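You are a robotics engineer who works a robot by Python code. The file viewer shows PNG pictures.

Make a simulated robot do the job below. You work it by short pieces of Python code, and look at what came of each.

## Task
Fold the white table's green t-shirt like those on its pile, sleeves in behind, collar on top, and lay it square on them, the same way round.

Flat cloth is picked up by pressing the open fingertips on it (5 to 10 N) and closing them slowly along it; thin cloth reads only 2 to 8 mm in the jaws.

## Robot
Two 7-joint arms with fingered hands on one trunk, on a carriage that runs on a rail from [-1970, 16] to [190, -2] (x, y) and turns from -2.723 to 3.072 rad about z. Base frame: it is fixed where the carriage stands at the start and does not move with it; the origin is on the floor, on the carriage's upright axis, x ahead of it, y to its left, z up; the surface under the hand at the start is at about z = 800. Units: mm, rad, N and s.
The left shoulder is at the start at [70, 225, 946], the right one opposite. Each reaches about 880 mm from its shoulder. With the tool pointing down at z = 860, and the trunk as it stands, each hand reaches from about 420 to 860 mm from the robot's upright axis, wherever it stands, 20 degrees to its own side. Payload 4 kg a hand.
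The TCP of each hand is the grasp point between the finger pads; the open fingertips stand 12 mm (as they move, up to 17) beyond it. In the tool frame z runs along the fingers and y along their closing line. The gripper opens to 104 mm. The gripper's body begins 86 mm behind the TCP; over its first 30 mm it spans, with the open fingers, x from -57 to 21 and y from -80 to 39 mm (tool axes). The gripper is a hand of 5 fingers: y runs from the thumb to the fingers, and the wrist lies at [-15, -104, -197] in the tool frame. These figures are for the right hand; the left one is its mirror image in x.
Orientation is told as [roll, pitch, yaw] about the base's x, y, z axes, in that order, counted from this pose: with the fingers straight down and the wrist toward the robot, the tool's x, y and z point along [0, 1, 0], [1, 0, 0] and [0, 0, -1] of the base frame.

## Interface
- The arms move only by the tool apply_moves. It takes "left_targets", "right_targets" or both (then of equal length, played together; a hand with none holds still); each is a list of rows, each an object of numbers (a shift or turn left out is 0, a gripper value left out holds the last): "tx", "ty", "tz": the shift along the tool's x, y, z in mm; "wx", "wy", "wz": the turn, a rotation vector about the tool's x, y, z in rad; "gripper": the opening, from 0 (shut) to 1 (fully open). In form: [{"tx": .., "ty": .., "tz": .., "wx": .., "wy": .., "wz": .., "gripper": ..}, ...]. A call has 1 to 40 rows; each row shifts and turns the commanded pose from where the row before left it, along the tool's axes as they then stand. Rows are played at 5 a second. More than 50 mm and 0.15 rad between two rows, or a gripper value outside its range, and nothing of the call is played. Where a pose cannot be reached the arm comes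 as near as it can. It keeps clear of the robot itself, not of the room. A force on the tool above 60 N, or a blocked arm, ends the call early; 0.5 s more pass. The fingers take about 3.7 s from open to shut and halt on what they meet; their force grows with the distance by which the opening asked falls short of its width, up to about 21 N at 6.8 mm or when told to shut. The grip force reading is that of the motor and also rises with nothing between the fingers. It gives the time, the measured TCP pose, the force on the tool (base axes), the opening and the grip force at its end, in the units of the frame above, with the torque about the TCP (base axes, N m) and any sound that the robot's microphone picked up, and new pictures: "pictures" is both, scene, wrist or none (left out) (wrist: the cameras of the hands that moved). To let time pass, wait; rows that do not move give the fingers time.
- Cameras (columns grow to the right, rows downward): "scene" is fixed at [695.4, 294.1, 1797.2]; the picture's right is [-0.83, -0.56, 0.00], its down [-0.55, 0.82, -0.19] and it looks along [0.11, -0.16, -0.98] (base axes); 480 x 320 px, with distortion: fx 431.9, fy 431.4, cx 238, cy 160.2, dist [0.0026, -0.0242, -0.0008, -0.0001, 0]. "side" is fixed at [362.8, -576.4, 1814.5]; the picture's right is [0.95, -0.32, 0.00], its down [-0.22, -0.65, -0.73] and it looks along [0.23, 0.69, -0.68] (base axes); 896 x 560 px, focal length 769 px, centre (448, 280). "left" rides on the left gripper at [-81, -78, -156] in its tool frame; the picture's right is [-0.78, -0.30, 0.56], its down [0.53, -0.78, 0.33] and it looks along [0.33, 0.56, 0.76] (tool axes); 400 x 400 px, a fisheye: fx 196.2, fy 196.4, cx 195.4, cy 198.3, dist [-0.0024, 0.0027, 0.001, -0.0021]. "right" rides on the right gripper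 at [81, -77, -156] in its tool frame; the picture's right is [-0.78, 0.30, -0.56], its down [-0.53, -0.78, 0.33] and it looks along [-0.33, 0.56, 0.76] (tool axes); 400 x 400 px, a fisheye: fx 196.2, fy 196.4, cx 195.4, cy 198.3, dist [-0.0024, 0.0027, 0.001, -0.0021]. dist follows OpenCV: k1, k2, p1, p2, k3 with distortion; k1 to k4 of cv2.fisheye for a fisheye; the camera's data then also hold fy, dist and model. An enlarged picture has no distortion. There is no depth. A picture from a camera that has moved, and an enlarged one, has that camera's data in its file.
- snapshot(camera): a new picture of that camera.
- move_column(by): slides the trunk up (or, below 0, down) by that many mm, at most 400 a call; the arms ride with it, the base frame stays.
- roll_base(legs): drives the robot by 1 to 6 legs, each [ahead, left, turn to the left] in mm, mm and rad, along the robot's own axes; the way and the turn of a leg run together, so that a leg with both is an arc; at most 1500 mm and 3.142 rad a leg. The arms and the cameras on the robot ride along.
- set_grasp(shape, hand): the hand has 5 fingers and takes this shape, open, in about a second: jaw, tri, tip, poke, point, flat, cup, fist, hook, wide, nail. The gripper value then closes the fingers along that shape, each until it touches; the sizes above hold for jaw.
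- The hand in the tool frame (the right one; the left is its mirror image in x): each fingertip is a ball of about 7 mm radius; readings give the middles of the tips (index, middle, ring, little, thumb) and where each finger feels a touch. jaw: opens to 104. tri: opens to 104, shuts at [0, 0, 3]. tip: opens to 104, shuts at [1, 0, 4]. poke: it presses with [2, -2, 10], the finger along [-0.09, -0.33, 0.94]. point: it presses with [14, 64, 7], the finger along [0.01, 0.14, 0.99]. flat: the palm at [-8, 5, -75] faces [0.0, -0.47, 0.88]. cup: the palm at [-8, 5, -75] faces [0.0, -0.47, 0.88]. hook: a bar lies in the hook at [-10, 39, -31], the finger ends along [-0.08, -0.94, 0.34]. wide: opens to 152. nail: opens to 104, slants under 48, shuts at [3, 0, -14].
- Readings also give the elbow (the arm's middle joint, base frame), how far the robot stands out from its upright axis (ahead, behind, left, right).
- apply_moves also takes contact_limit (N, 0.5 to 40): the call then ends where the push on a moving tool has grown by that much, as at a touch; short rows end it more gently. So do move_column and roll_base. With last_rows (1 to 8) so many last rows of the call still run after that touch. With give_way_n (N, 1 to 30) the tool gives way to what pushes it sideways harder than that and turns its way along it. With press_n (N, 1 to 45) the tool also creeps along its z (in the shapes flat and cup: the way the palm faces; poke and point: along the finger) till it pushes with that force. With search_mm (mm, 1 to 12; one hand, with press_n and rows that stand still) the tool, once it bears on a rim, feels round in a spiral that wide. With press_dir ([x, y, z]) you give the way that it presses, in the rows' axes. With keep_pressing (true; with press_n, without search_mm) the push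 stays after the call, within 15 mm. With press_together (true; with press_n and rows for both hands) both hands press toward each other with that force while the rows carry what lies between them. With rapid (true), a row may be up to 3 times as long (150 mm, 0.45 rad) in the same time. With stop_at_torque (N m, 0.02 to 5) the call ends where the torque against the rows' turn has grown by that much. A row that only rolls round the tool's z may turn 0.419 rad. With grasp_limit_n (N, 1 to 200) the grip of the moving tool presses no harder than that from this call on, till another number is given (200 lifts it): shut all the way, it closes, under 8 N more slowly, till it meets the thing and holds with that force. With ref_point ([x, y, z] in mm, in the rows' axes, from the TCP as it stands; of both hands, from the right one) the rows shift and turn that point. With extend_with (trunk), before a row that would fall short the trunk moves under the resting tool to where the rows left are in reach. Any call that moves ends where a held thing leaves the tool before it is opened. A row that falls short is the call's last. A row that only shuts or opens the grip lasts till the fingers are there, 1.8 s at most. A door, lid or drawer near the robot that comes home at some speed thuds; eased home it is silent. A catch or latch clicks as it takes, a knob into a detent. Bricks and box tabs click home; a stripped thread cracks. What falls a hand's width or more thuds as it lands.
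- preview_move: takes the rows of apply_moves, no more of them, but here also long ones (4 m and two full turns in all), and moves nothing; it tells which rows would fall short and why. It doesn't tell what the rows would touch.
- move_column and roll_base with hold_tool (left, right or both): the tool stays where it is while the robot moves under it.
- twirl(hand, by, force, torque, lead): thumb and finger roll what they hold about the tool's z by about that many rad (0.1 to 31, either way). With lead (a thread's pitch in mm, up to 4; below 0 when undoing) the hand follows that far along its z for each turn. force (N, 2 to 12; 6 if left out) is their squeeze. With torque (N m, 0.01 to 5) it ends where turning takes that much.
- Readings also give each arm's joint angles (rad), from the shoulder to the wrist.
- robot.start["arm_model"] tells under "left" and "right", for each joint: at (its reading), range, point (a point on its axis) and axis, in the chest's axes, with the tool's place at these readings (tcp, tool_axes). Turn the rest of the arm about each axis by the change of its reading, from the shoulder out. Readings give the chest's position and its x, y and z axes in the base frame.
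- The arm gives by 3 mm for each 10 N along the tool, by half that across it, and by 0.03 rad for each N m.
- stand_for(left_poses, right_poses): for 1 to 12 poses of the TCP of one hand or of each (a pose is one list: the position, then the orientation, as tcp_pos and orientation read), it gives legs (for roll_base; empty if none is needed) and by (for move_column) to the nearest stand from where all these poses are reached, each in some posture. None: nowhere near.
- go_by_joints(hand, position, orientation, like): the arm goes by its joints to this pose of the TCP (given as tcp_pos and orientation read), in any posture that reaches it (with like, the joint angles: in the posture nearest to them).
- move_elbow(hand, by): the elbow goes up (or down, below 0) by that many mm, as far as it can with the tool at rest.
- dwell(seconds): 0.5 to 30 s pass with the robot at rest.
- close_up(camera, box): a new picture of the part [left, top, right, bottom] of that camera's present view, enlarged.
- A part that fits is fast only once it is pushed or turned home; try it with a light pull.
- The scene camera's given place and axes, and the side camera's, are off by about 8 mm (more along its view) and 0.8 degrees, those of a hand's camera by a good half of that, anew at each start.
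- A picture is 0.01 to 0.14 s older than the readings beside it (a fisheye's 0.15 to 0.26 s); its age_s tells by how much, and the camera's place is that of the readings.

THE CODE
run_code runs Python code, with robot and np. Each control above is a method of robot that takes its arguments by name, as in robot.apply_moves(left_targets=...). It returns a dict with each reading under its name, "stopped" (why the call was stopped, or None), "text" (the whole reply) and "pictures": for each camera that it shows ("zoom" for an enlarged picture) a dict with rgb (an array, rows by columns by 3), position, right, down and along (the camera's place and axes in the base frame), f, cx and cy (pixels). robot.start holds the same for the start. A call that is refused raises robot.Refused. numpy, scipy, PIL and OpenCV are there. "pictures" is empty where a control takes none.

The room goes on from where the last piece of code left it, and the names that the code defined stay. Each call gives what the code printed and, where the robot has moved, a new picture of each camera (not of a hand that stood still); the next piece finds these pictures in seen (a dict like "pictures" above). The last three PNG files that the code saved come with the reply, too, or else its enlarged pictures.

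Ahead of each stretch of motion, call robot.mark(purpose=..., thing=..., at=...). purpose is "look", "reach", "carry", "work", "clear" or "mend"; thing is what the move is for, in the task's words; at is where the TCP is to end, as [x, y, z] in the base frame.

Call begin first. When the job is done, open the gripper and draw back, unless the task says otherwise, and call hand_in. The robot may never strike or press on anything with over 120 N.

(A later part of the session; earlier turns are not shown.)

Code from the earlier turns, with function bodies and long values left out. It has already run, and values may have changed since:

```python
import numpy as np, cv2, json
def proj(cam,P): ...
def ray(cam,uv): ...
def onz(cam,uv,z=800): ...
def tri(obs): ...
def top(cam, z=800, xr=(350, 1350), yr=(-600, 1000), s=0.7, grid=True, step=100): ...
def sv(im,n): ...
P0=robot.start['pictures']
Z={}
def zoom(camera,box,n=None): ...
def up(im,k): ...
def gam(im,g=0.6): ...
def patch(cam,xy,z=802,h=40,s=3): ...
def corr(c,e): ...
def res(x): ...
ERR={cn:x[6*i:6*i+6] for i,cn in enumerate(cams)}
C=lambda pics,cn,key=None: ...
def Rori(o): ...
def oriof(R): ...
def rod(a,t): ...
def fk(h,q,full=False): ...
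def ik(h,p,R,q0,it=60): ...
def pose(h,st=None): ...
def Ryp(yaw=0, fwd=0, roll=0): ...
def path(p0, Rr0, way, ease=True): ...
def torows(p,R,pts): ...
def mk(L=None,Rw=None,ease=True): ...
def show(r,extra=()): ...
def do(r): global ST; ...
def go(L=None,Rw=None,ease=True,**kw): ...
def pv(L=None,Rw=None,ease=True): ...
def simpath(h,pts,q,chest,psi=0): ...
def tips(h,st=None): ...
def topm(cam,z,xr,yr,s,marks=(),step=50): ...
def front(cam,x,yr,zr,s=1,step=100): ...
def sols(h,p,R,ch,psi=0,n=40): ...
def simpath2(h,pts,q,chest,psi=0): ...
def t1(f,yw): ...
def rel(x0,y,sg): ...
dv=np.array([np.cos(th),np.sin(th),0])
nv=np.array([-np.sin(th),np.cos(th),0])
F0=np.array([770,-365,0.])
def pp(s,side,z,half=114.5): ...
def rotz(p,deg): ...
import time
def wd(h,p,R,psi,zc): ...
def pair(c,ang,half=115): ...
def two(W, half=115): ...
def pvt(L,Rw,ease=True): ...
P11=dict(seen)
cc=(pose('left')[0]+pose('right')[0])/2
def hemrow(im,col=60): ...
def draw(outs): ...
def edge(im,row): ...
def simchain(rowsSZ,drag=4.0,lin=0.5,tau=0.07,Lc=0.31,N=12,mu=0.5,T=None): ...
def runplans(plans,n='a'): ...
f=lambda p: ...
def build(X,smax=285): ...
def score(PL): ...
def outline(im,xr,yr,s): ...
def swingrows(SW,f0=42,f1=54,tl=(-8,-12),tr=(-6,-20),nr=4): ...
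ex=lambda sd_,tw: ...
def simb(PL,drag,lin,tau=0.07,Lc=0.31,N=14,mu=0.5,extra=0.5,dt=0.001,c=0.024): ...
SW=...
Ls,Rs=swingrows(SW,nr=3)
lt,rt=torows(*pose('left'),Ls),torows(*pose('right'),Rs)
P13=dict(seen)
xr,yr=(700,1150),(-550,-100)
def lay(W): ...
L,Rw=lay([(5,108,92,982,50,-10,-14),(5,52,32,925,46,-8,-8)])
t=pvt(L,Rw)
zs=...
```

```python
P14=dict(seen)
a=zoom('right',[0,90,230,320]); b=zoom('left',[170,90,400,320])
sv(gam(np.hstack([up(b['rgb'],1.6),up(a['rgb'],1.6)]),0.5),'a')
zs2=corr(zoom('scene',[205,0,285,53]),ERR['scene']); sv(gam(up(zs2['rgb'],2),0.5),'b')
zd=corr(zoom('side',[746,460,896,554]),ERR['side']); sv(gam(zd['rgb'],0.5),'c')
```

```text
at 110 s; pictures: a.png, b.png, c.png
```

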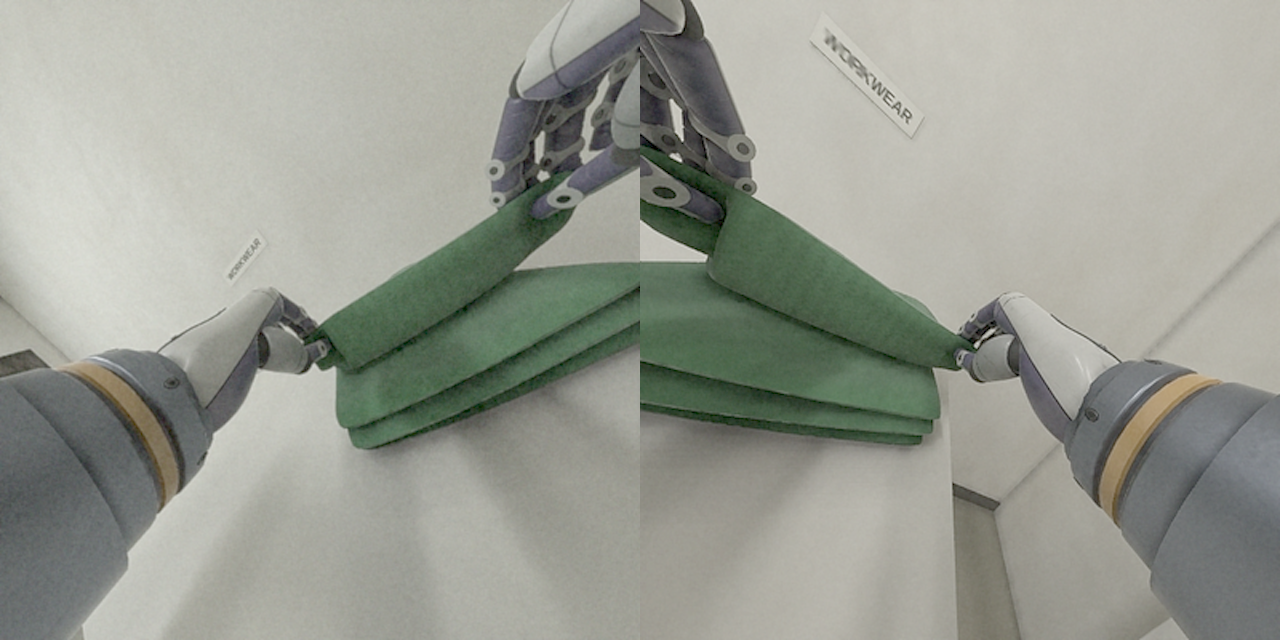

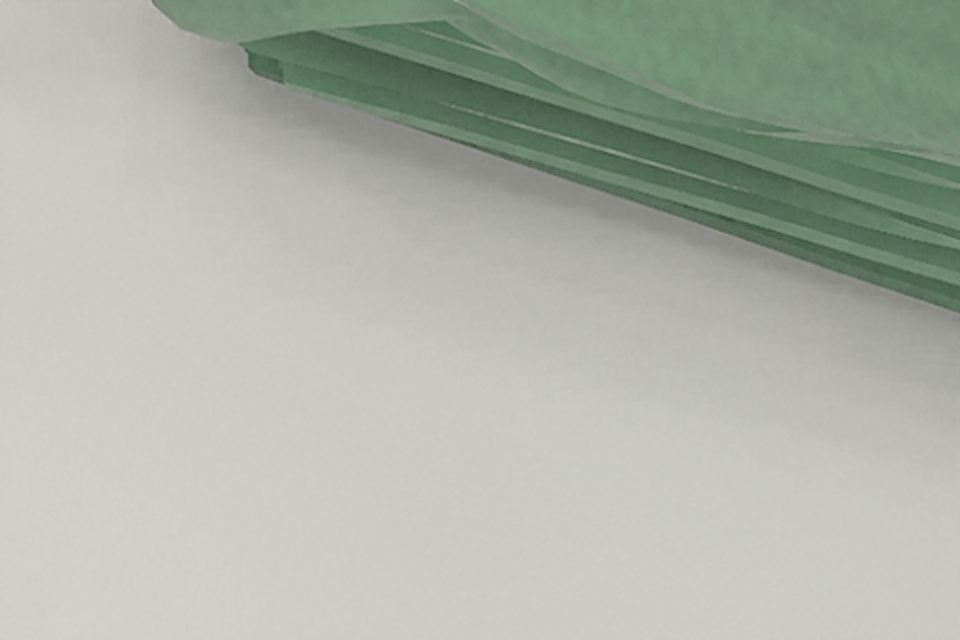

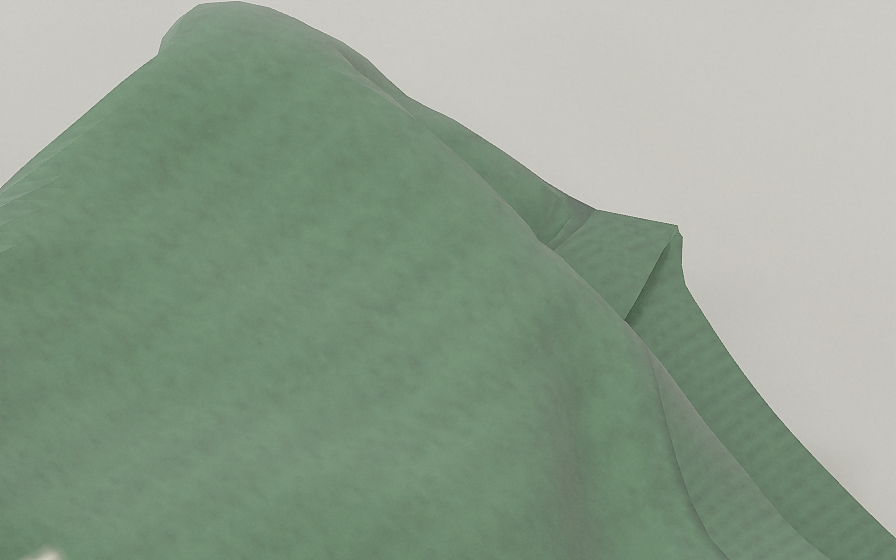

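```python
def ats(cam,uv,s_):
    d=ray(cam,uv); o=cam['position']; t=(s_-(o-F0)@dv)/(d@dv); p=o+t*d; return round(s_),round((p-F0)@nv),round(p[2])
zr=corr(zoom('right',[100,145,180,225]),ERR['right']); zl=corr(zoom('left',[245,105,325,185]),ERR['left'])
sv(gam(np.hstack([up(zl['rgb'],1.6),up(zr['rgb'],1.6)]),0.5),'a')
Z['zr14'],Z['zl14']=zr,zl
for uv in ((125,165),(140,172),(155,186)):
    print('right',uv,[ats(C(P14,'right'),uv,s_) for s_ in (150,250,300,330)])
for uv in ((285,141),(296,135)):
    print('left',uv,[ats(C(P14,'left'),uv,s_) for s_ in (150,250,300,330)])
for uv in ((235,3),(410,105),(540,240),(680,228),(700,430)):
    print('side',uv,[(lambda p:(round((p-F0)@dv),round((p-F0)@nv),z))(onz(zd,uv,z)) for z in (855,870,885,900)])
for uv in ((155/2,0),(215/2,42/2),(450/2,20/2)):
    print('scene',uv,[(lambda p:(round((p-F0)@dv),round((p-F0)@nv),z))(onz(zs2,uv,z)) for z in (855,870,885,900)])
```

```text
right (125, 165) [(150, -32, 926), (250, -41, 906), (300, -45, 896), (330, -48, 890)]
right (140, 172) [(150, -56, 929), (250, -73, 911), (300, -82, 901), (330, -87, 896)]
right (155, 186) [(150, -86, 924), (250, -114, 903), (300, -128, 893), (330, -137, 887)]
left (285, 141) [(150, -43, 929), (250, -80, 913), (300, -98, 904), (330, -109, 899)]
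left (296, 135) [(150, -64, 927), (250, -108, 909), (300, -130, 901), (330, -143, 895)]
side (235, 3) [(323, 164, 855), (311, 160, 870), (299, 155, 885), (287, 151, 900)]
side (410, 105) [(335, 122, 855), (323, 118, 870), (311, 115, 885), (298, 111, 900)]
side (540, 240) [(330, 81, 855), (318, 78, 870), (306, 75, 885), (294, 72, 900)]
side (680, 228) [(361, 65, 855), (348, 63, 870), (335, 60, 885), (323, 57, 900)]
side (700, 430) [(319, 30, 855), (307, 28, 870), (295, 26, 885), (283, 24, 900)]
scene (77.5, 0) [(321, 150, 855), (317, 158, 870), (314, 166, 885), (310, 174, 900)]
scene (107.5, 21.0) [(307, 154, 855), (303, 162, 870), (300, 170, 885), (296, 178, 900)]
scene (225.0, 10.0) [(265, 134, 855), (262, 143, 870), (259, 151, 885), (256, 159, 900)]
at 110 s; pictures: a.png
```

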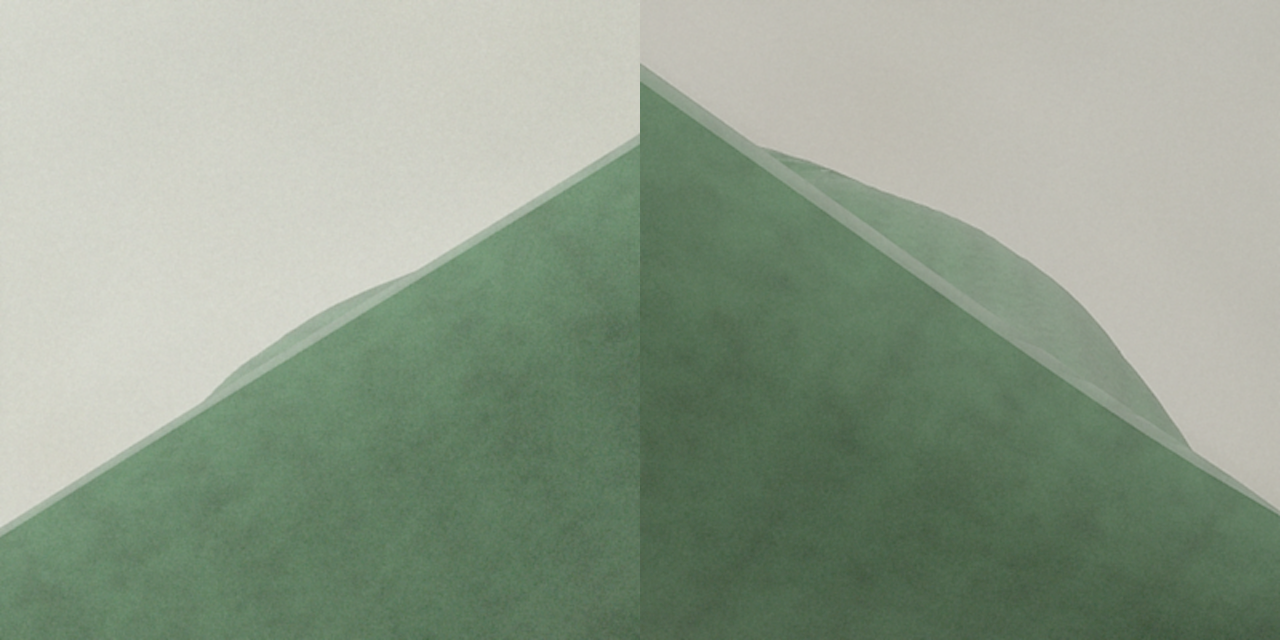

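```python
robot.mark(purpose='mend',thing='folded green t-shirt: lift it so the rolled-under end hangs straight',at=[float(x) for x in pp(70,-1,1245)])
L,Rw=lay([(8,75,70,1090,50,-10,-10),(8,70,70,1245,54,-12,-12)])
t=pvt(L,Rw); print(t)
if t.startswith('every'):
    r=go(L,Rw)
    print(r['left_fingertips'],r['right_fingertips'])
    time.sleep(1.5)
    a=zoom('left',[150,150,400,400]); b=zoom('right',[0,150,250,400])
    sv(gam(np.hstack([up(a['rgb'],1.6),up(b['rgb'],1.6)]),0.5),'a')
```

```text
every row is in reach

t 113.4 stopped None
left [810.8, -238.6, 1244.7] [  0.7 -53.4   2.3] F [0.6, -0.3, -0.5] w 5.9 gf 20.9 q [1.73, -0.155, -1.499, 1.356, 0.124, -1.735, 1.484] el [607.0, 84.0, 1251.0]
right [868.2, -459.0, 1245.2] [  0.6 -53.8   2.3] F [-0.1, 0.2, -0.4] w 7.6 gf 21.0 q [1.436, 1.073, -1.14, 1.545, 0.808, -0.374, 0.654] el [349.0, -550.0, 1181.0]
chest [188.9, -1.8, 1196.7] [185.8, -0.8, -0.161]
["left joints allow a turn about the tool's z of: [2.618, -0.524]", "right joints allow a turn about the tool's z of: [3.316, 0.0]"]
[[-3.9, 15.6, 4.9], [10.7, 10.1, 3.2], [27.8, 4.9, 0.2], [43.4, 7.3, -12.6], [-7.5, -2.4, 1.3]] [[5.3, 12.5, 3.7], [-10.9, 15.5, 5.6], [-28.8, 7.7, 1.0], [-41.7, 8.6, -11.5], [-3.9, -4.0, 0.4]]
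at 115 s; pictures: scene, right, left, side, a.png
```

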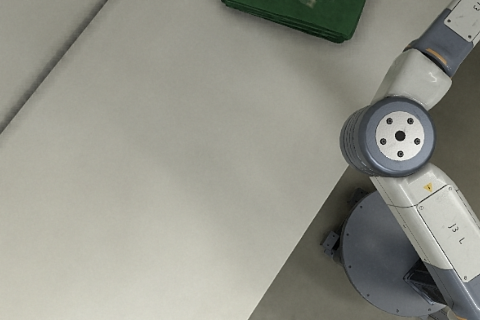

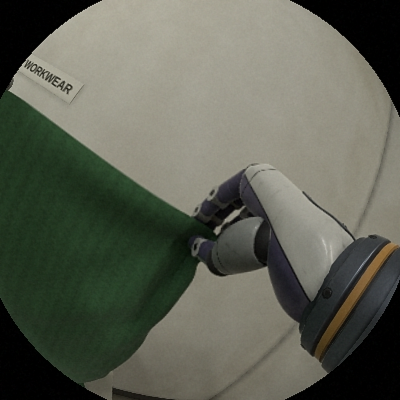

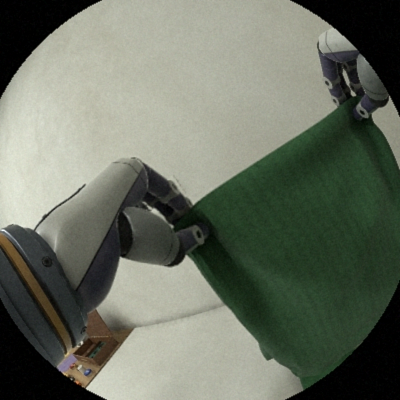

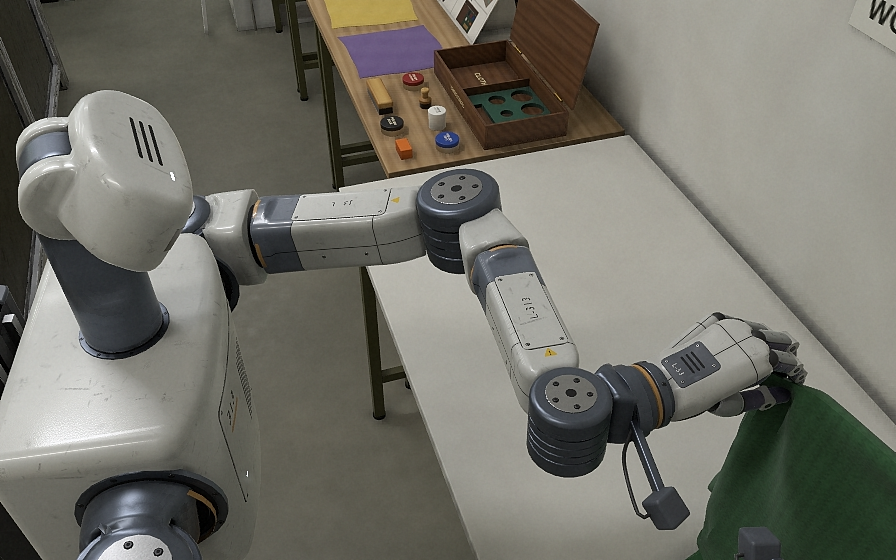

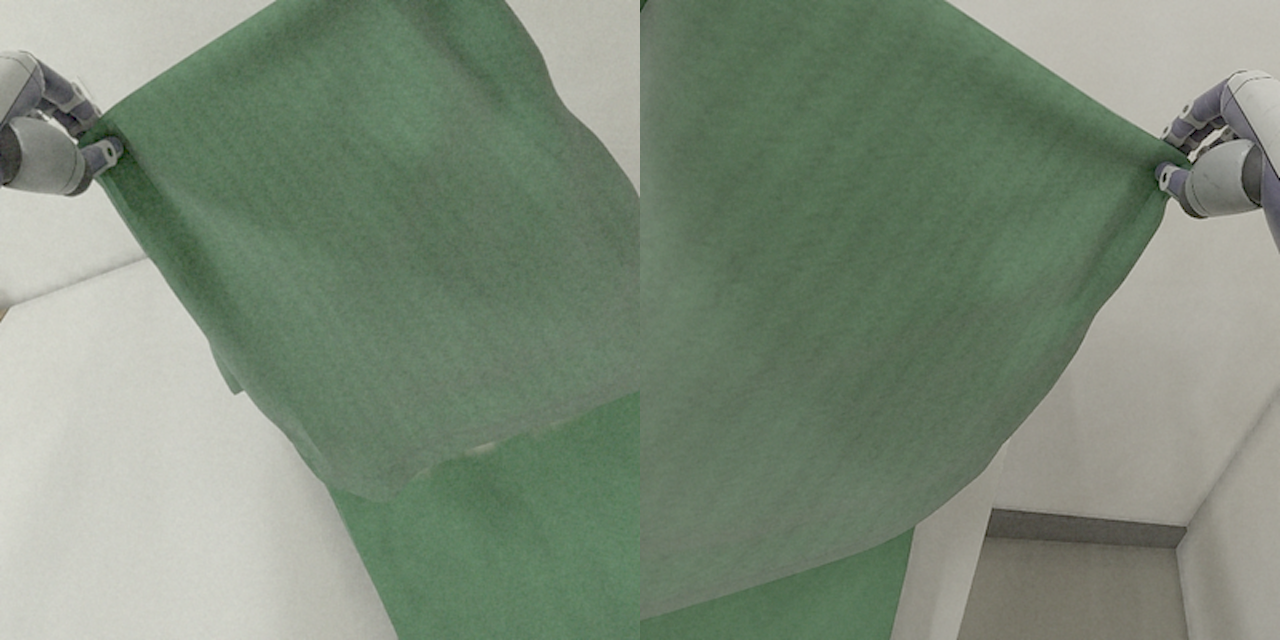

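```python
P15=dict(seen)
def sheet(cam,c,ang,off=-5,s=1.3):
    d=np.array([np.cos(np.radians(ang)),np.sin(np.radians(ang)),0]); n=np.array([-d[1],d[0],0])
    ns=np.arange(200,-200,-1/s); zs=np.arange(50,-380,-1/s); Nn,Zz=np.meshgrid(ns,zs)
    Pw=c+off*d+Nn[...,None]*n+Zz[...,None]*np.array([0,0,1.]); uv=proj(cam,Pw).astype(np.float32)
    im=cv2.remap(np.ascontiguousarray(cam['rgb']),uv[...,0],uv[...,1],cv2.INTER_CUBIC)
    for v_ in (144,0,-144): cv2.line(im,(int((200-v_)*s),0),(int((200-v_)*s),im.shape[0]),(200,0,200),1)
    for z in (0,-308): cv2.line(im,(0,int((50-z)*s)),(im.shape[1],int((50-z)*s)),(200,0,200),1)
    return im
c15=(pose('left')[0]+pose('right')[0])/2
sv(gam(np.vstack([np.hstack([sheet(C(P11,k),cc,56.2,s=1.1) for k in('left','right','side')]),np.hstack([sheet(C(P15,k),c15,14.5,s=1.1) for k in('left','right','side')])]),0.5),'a')
sv(gam(zoom('side',[660,400,896,560])['rgb'],0.5),'b')
d=np.abs(P15['scene']['rgb'][:50,210:370].astype(int)-P0['scene']['rgb'][:50,210:370].astype(int)); 
sv(np.vstack([up(P15['scene']['rgb'][:50,210:370],5),up(P0['scene']['rgb'][:50,210:370],5)]),'c')
```

```text
at 115 s; pictures: a.png, b.png, c.png
```

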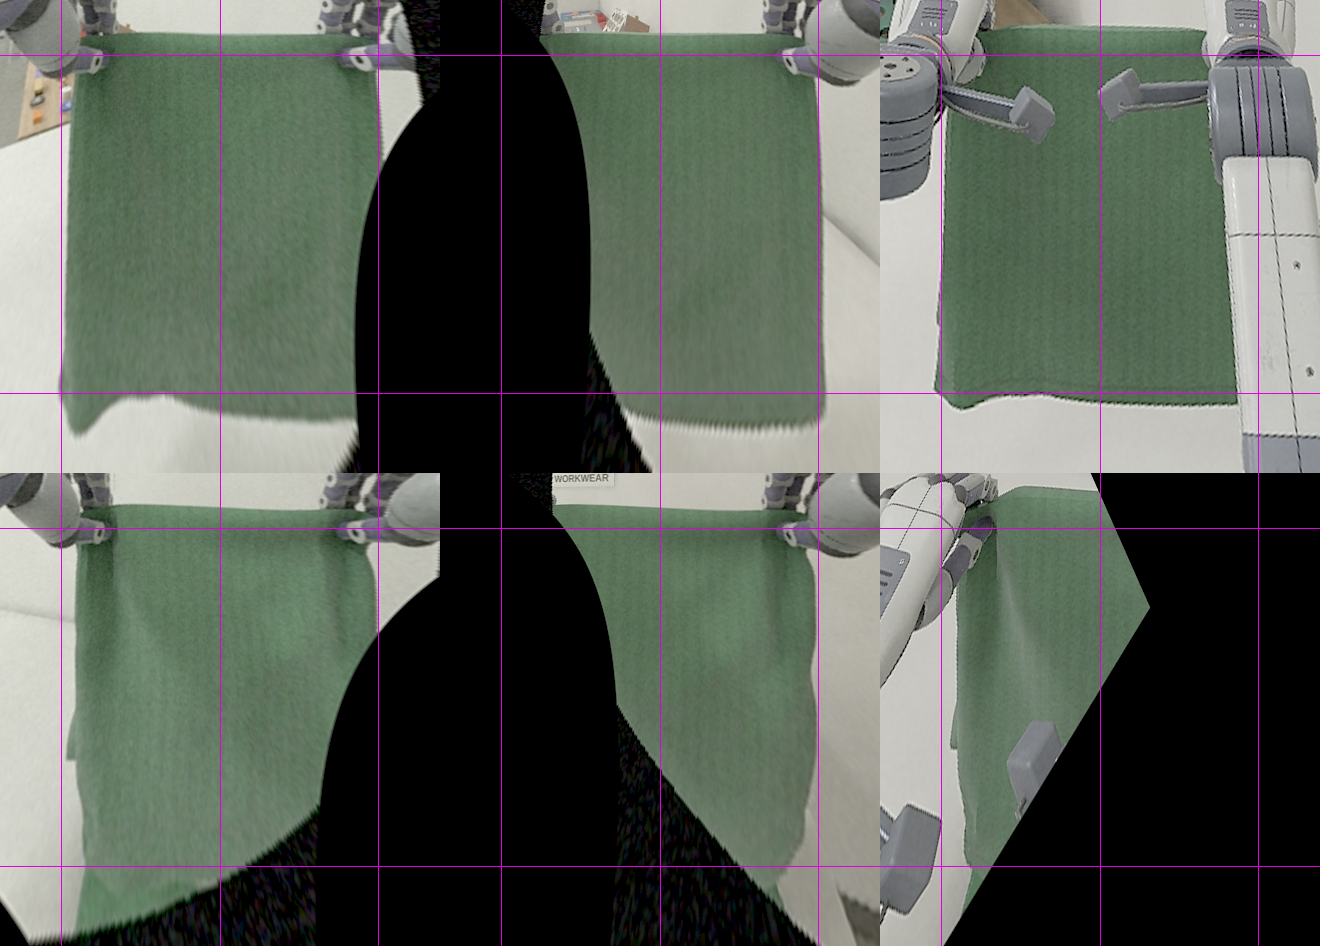

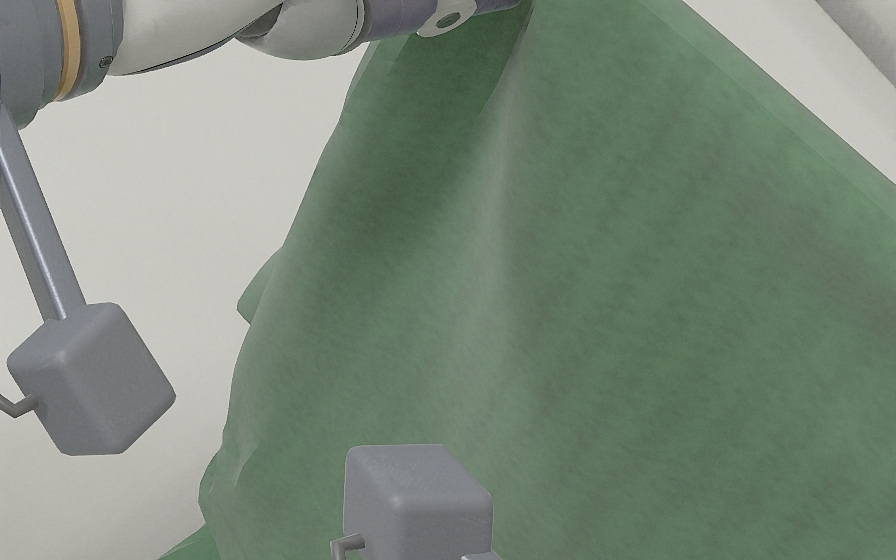

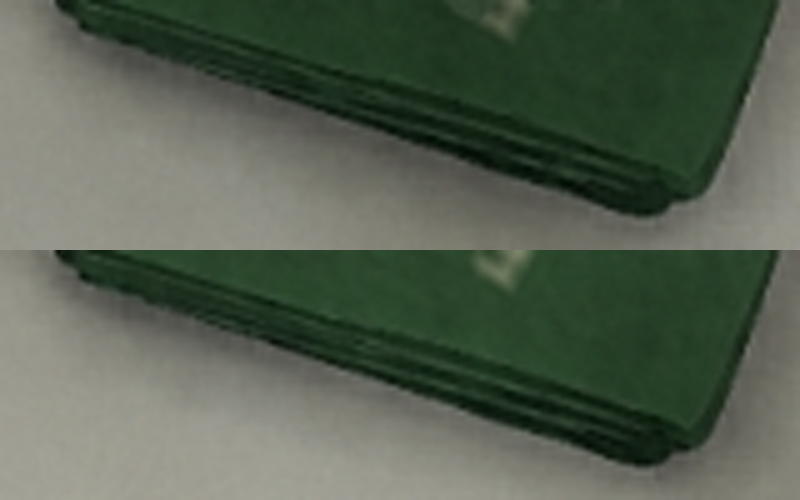

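```python
r=do(robot.roll_base(legs=[[4,0,float(np.radians(4.3))]]))
print(r['left_fingertips'],r['right_fingertips'])
time.sleep(1.5)
zs=corr(zoom('scene',[250,0,350,66]),ERR['scene']); sv(gam(up(zs['rgb'],2),0.5),'a')
zd=corr(zoom('side',[640,380,896,540]),ERR['side']); sv(gam(zd['rgb'],0.5),'b')
```

```text
t 116.0 stopped None
left [829.3, -189.5, 1244.3] [  0.2 -53.6   6.9] F [0.0, -0.2, -0.3] w 5.6 gf 21.1 q [1.728, -0.154, -1.501, 1.36, 0.119, -1.733, 1.489] el [600.0, 116.0, 1250.0]
right [902.1, -404.8, 1244.7] [  0.5 -53.8   6.7] F [-0.1, 0.1, -0.4] w 7.6 gf 20.5 q [1.433, 1.075, -1.138, 1.546, 0.803, -0.374, 0.66] el [391.0, -537.0, 1181.0]
chest [190.6, -0.7, 1196.7] [190.1, -2.0, -0.089]
[]
[[-3.9, 15.6, 4.9], [10.9, 10.3, 3.7], [27.8, 4.9, 0.2], [43.4, 7.3, -12.6], [-7.5, -2.4, 1.3]] [[5.3, 12.5, 3.7], [-10.9, 15.5, 5.6], [-28.8, 7.7, 1.0], [-41.7, 8.6, -11.5], [-3.9, -4.0, 0.4]]
at 118 s; pictures: scene, right, left, side, a.png, b.png
```

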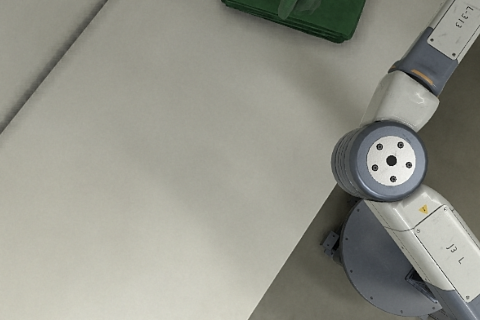

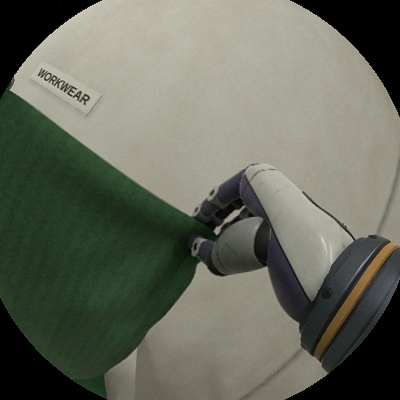

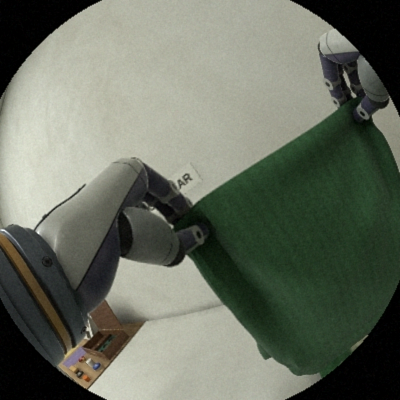

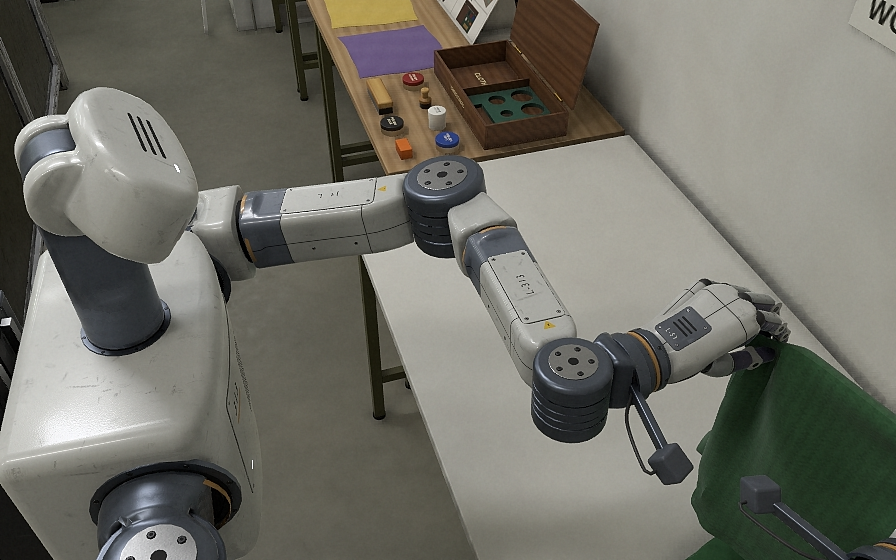

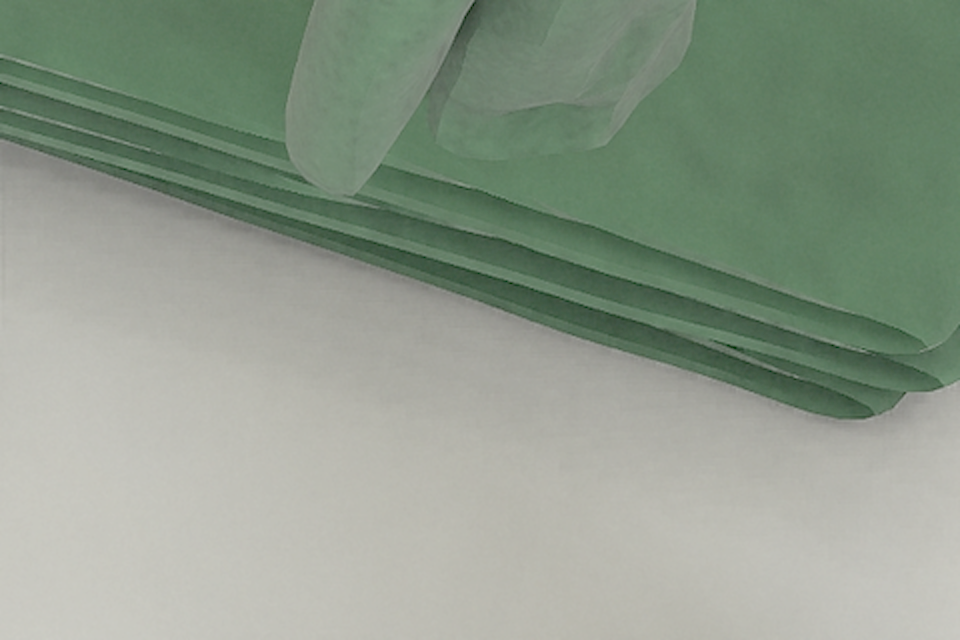

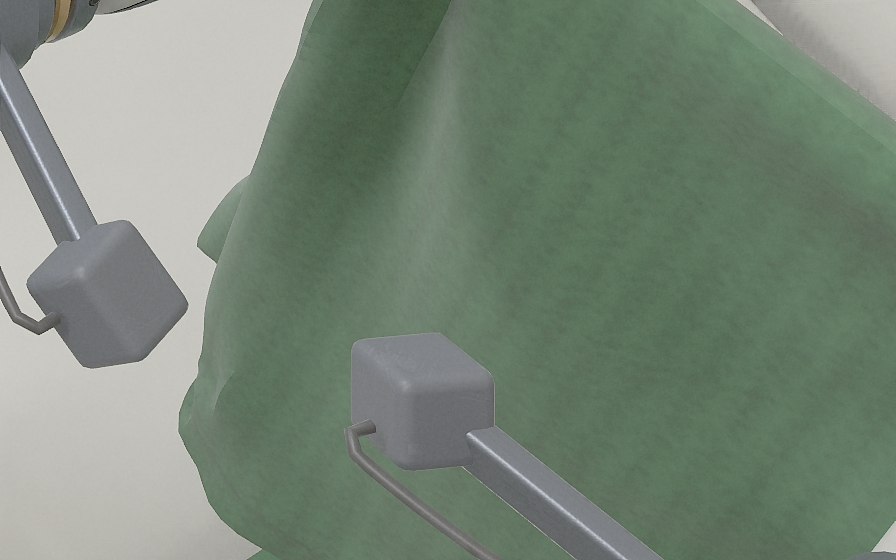

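```python
P16=dict(seen); PSP=np.degrees(-0.089); AX=np.array([190.6,-0.7,0])
for z in (1215,1160):
  for f_ in (55,60):
    for tl,tr in ((-20,-20),(-25,-22),(-28,-25)):
        print(z,f_,tl,tr,[[max(s_ for s_ in range(100,400,2) if wd(h,pp(s_,sd_,z,113),Ryp(14.5+tw,f_),PSP,1197)<=lim) for lim in (645,652,656)] for h,sd_,tw in (('left',1,tl),('right',-1,tr))])
head=[(85,1245),(90,1240),(180,1235),(270,1228),(300,1222)]
plans={'a':head+[(303,1210),(290,1160),(255,1125),(220,1092),(190,1060)],
       'b':head+[(303,1205),(280,1150),(245,1115),(212,1085),(185,1060)],
       'c':head+[(303,1215),(300,1180),(262,1140),(225,1100),(190,1060)],
       'd':[(85,1245),(90,1240),(200,1235),(295,1228),(303,1222)]+[(300,1190),(270,1143),(238,1110),(210,1085),(185,1060)]}
cols=[]
for dr,li,ta,mu in ((0,3.5,0.06,0.8),(3,3.5,0.06,0.8),(5,3.5,0.11,0.8),(2,2,0.08,0.8)):
    o=simb(list(plans.values()),dr,li,tau=ta,mu=mu,extra=0.4,c=0.03,Lc=0.32)
    def td(i):
        j=np.argmax(o[:,i,-1,1]<857); return int(o[j,i,-1,0]),int(o[j-1,i,-1,0]-o[j-2,i,-1,0]),int(o[-1,i,-1,0])
    print({k:td(i) for i,k in enumerate(plans)})
    cols.append(np.vstack([draw([[(0.05*j+1e-3,x) for j,x in enumerate(o[:,i])]])[20:340,:340] for i in range(4)]))
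sv(np.hstack(cols),'a')
```

```text
1215 55 -20 -20 [[298, 308, 314], [294, 302, 308]]
1215 55 -25 -22 [[308, 318, 324], [296, 304, 308]]
1215 55 -28 -25 [[312, 322, 328], [298, 306, 310]]
1215 60 -20 -20 [[302, 312, 318], [298, 306, 310]]
1215 60 -25 -22 [[312, 322, 328], [300, 308, 312]]
1215 60 -28 -25 [[316, 326, 332], [302, 310, 314]]
1160 55 -20 -20 [[300, 312, 316], [296, 304, 308]]
1160 55 -25 -22 [[310, 320, 326], [298, 306, 310]]
1160 55 -28 -25 [[316, 326, 330], [300, 308, 312]]
1160 60 -20 -20 [[302, 312, 318], [298, 306, 310]]
1160 60 -25 -22 [[312, 322, 328], [300, 308, 312]]
1160 60 -28 -25 [[316, 326, 332], [302, 310, 314]]
{'a': (335, -10, 333), 'b': (349, -5, 339), 'c': (318, -14, 317), 'd': (340, -13, 336)}
{'a': (335, -4, 334), 'b': (343, 0, 339), 'c': (324, -8, 323), 'd': (348, -2, 339)}
{'a': (328, 2, 325), 'b': (329, 3, 325), 'c': (321, -2, 320), 'd': (332, 1, 330)}
{'a': (332, -14, 331), 'b': (341, -9, 333), 'c': (312, -16, 311), 'd': (348, -11, 328)}
at 118 s; pictures: a.png
```

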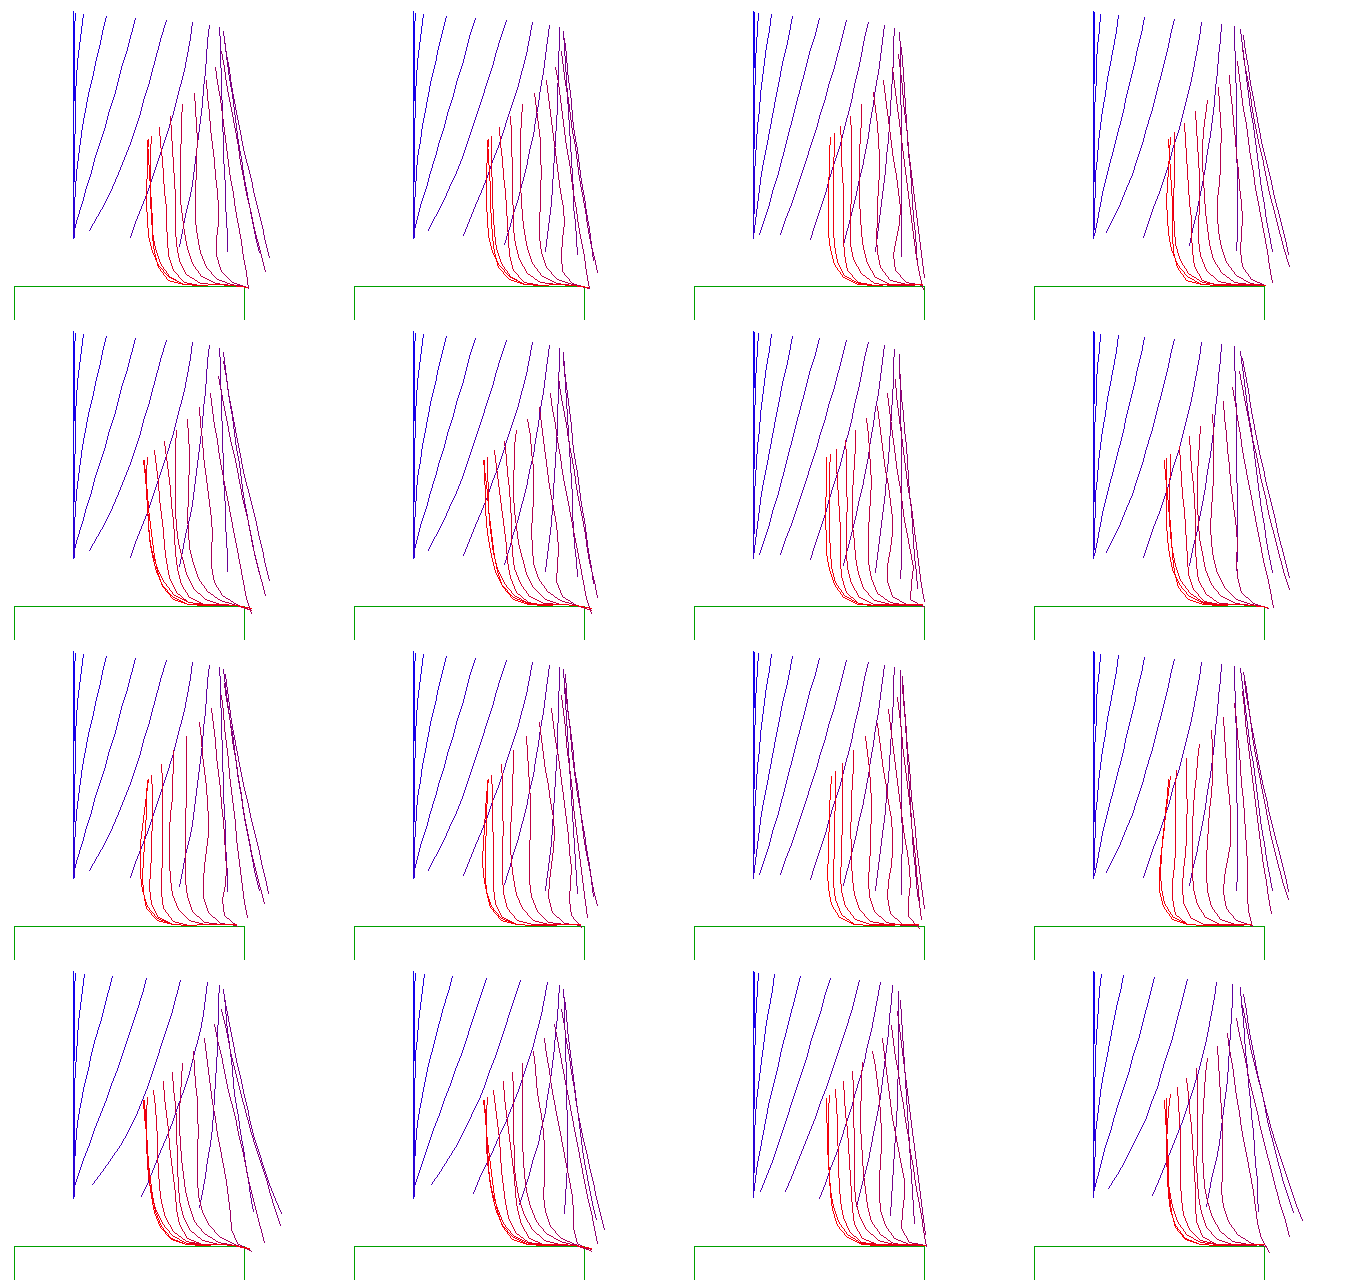

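```python
SW=[(85,1244),(180,1236),(268,1229),(298,1223),(302,1210),(286,1161),(243,1130),(208,1097),(180,1062),(160,1040)]
SW=[(85,1244)]+SW
def sw(h,sd_):
    p,R=pose(h); Rt=Ryp(14.5-20,57)
    return path(p,R,[(4,pp(85,sd_,1244,113),Rt,None)])+[(pp(s_,sd_,z,113),Rt,None) for s_,z in SW[1:]]
Ls,Rs=sw('left',1),sw('right',-1)
ex=lambda sd_:[(pp(100,sd_,980,113.5),Ryp(14.5-17,50),None),(pp(50,sd_,925,113.5),Ryp(14.5-15,44),None),(pp(20,sd_,880,113.5),Ryp(14.5-12,38),None),(pp(0,sd_,880,113.5),Ryp(14.5-12,38),None)]
t=robot.preview_move(left_targets=torows(*pose('left'),Ls+ex(1)),right_targets=torows(*pose('right'),Rs+ex(-1)))['text'].split('left fingertips')[0]; print(t)
if t.startswith('every'):
    robot.mark(purpose='carry',thing='folded green t-shirt onto the pile',at=[float(x) for x in pp(22,-1,880)])
    t_0=robot.dwell(seconds=0.5)['time_s'] if False else None
    r=do(robot.apply_moves(left_targets=torows(*pose('left'),Ls),right_targets=torows(*pose('right'),Rs),rapid=True))
    print(r['left_fingertips'],r['right_fingertips'])
    time.sleep(1.0)
    sv(gam(zoom('side',[660,400,896,560])['rgb'],0.5),'b')
    zs=corr(zoom('scene',[205,0,295,60]),ERR['scene']); sv(gam(up(zs['rgb'],2),0.5),'a')
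```

```text
left hand would fall short: row 18 (row 18: the arm would meet the robot's body; short by 20.0 mm and 0.0 rad; the last pose is in reach with the trunk moved by -50.0 mm; with extend_with the robot looks for a place from which the rows are in reach)
at 119 s; pictures: scene, side
```

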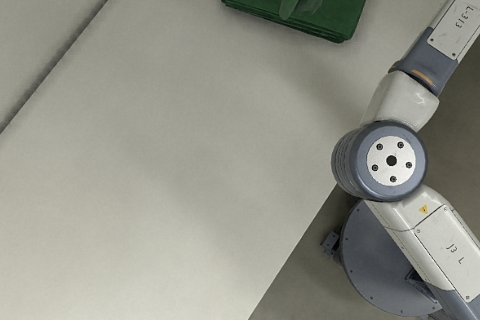

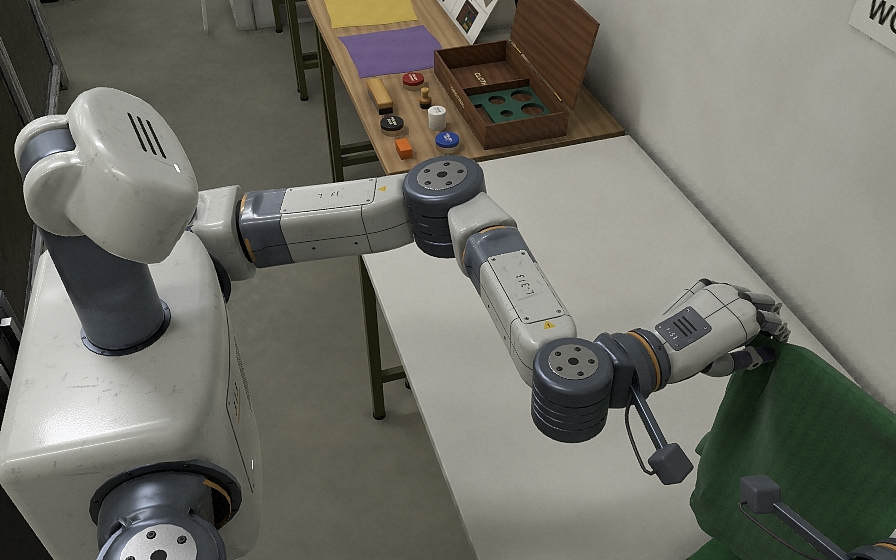

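```python
robot.mark(purpose='carry',thing='folded green t-shirt onto the pile',at=[float(x) for x in pp(22,-1,880)])
r=do(robot.apply_moves(left_targets=torows(*pose('left'),Ls),right_targets=torows(*pose('right'),Rs),rapid=True))
print(r['left_fingertips'],r['right_fingertips'])
time.sleep(1.0)
sv(gam(zoom('side',[660,400,896,560])['rgb'],0.5),'b')
zs=corr(zoom('scene',[205,0,295,60]),ERR['scene']); sv(gam(up(zs['rgb'],2),0.5),'a')
```

```text
t 122.6 stopped None
left [896.3, -215.8, 1039.8] [  0.  -57.3  -5.5] F [0.3, -0.1, -0.1] w 5.9 gf 21.0 q [1.292, -0.122, -1.614, 1.141, -0.365, -1.29, 1.721] el [594.0, 127.0, 1103.0]
right [953.2, -435.1, 1039.9] [  0.3 -57.1  -5.8] F [0.0, 0.3, 0.3] w 7.6 gf 21.0 q [0.716, 0.654, -0.456, 1.323, -0.122, -0.257, 0.899] el [415.0, -448.0, 1000.0]
chest [190.3, -1.6, 1196.2] [190.1, -2.0, -0.089]
["left joints allow a turn about the tool's z of: [1.745, -0.524]", "right joints allow a turn about the tool's z of: [1.745, -5.236]"]
[[-3.9, 15.6, 4.9], [10.8, 10.0, 2.8], [27.8, 4.9, 0.2], [43.4, 7.3, -12.6], [-6.4, -3.0, -0.2]] [[5.3, 12.5, 3.7], [-10.9, 15.5, 5.6], [-28.8, 7.7, 1.0], [-41.7, 8.6, -11.5], [-2.9, -3.7, -0.8]]
at 123 s; pictures: scene, right, left, side, b.png, a.png
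```

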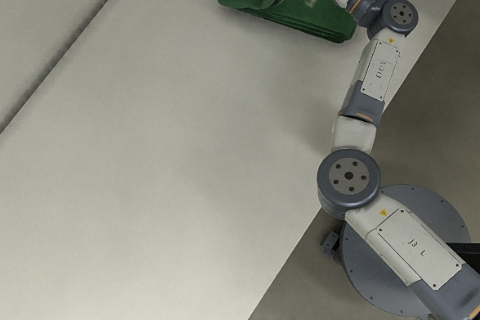

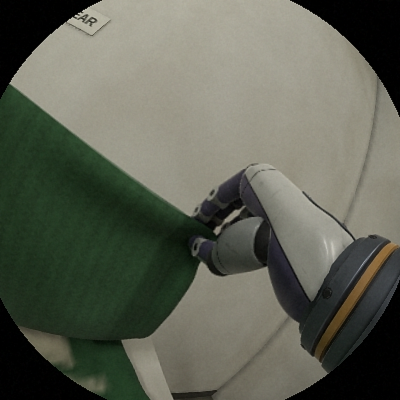

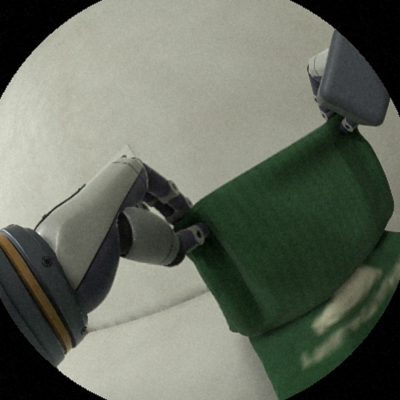

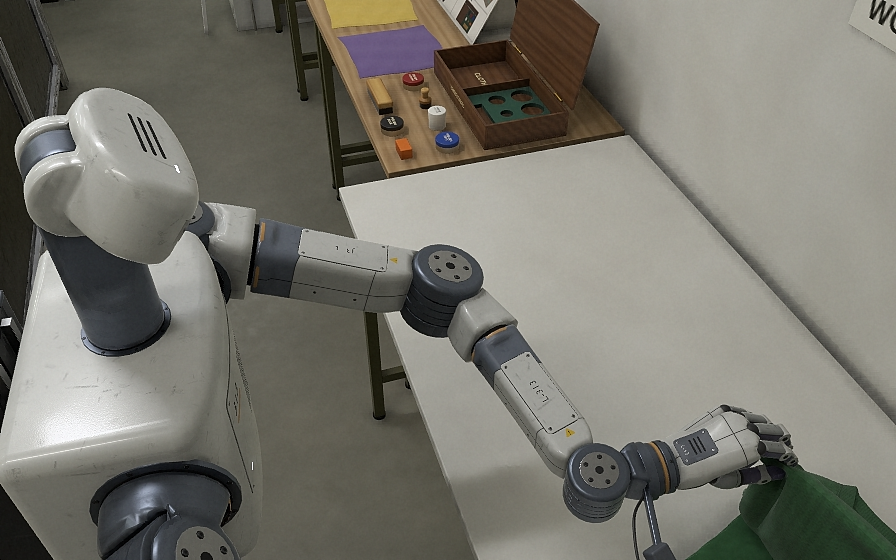

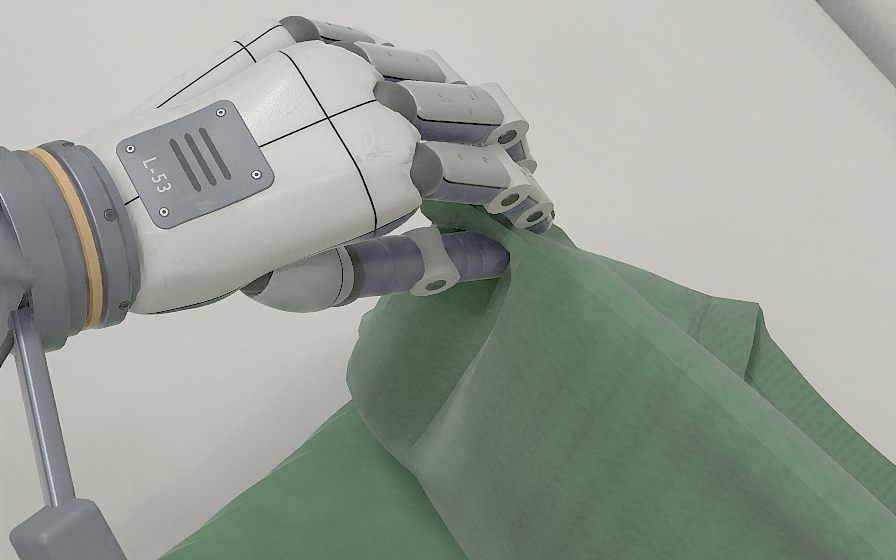

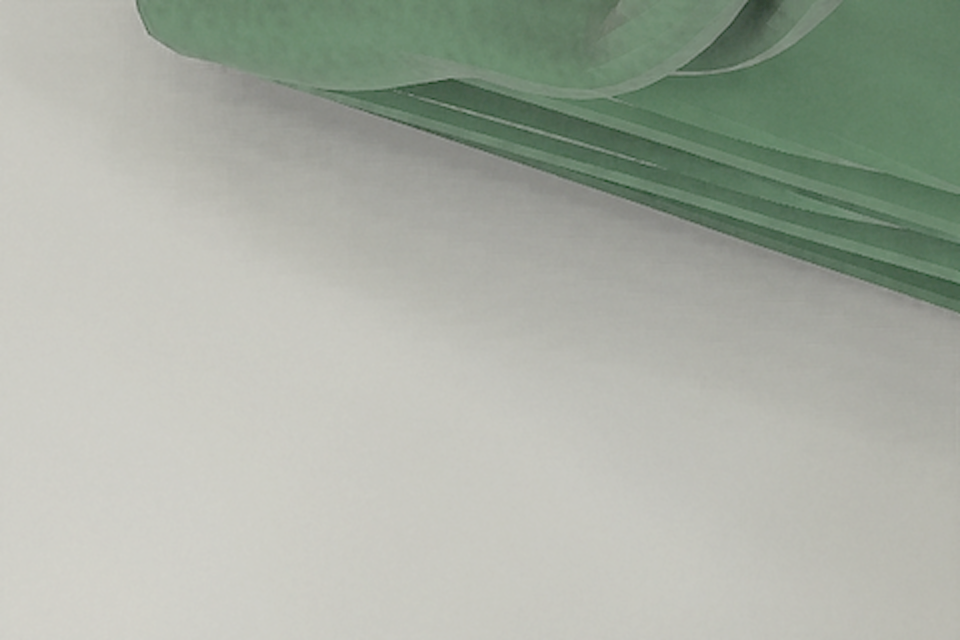

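```python
P17=dict(seen)
xr,yr=(700,1150),(-550,-100)
sv(gam(np.hstack([outline(top(C(P17,c),875,xr,yr,1.3,step=50),xr,yr,1.3) for c in ('left','right')]),0.5),'c')
L,Rw=lay([(5,98,98,980,51,-17,-16),(5,45,45,922,45,-14,-10)])
t=pvt(L,Rw); print(t)
if t.startswith('every'):
    r=go(L,Rw)
    zd=corr(zoom('side',[660,410,896,560]),ERR['side']); sv(gam(zd['rgb'],0.5),'b')
    a=zoom('right',[0,90,230,320]); b=zoom('left',[170,90,400,320])
    sv(gam(np.hstack([up(b['rgb'],1.6),up(a['rgb'],1.6)]),0.5),'a')
```

```text
every row is in reach

t 125.5 stopped None
left [783.5, -244.0, 922.3] [  0.4 -44.9   0.4] F [0.4, 0.1, 0.0] w 5.9 gf 21.1 q [1.031, -0.262, -1.6, 1.164, -0.386, -1.546, 1.662] el [546.0, 85.0, 1030.0]
right [841.4, -464.9, 922.4] [ -0.4 -44.9   4.7] F [-0.1, -0.1, 0.1] w 6.6 gf 20.5 q [0.45, 1.005, -0.588, 1.477, 0.101, -0.066, 0.974] el [313.0, -520.0, 1031.0]
chest [189.6, -1.9, 1196.6] [190.1, -2.0, -0.089]
["left joints allow a turn about the tool's z of: [1.92, 0.0]", "right joints allow a turn about the tool's z of: [2.269, -4.887]"]
at 126 s; pictures: scene, right, left, side, c.png, b.png, a.png
```

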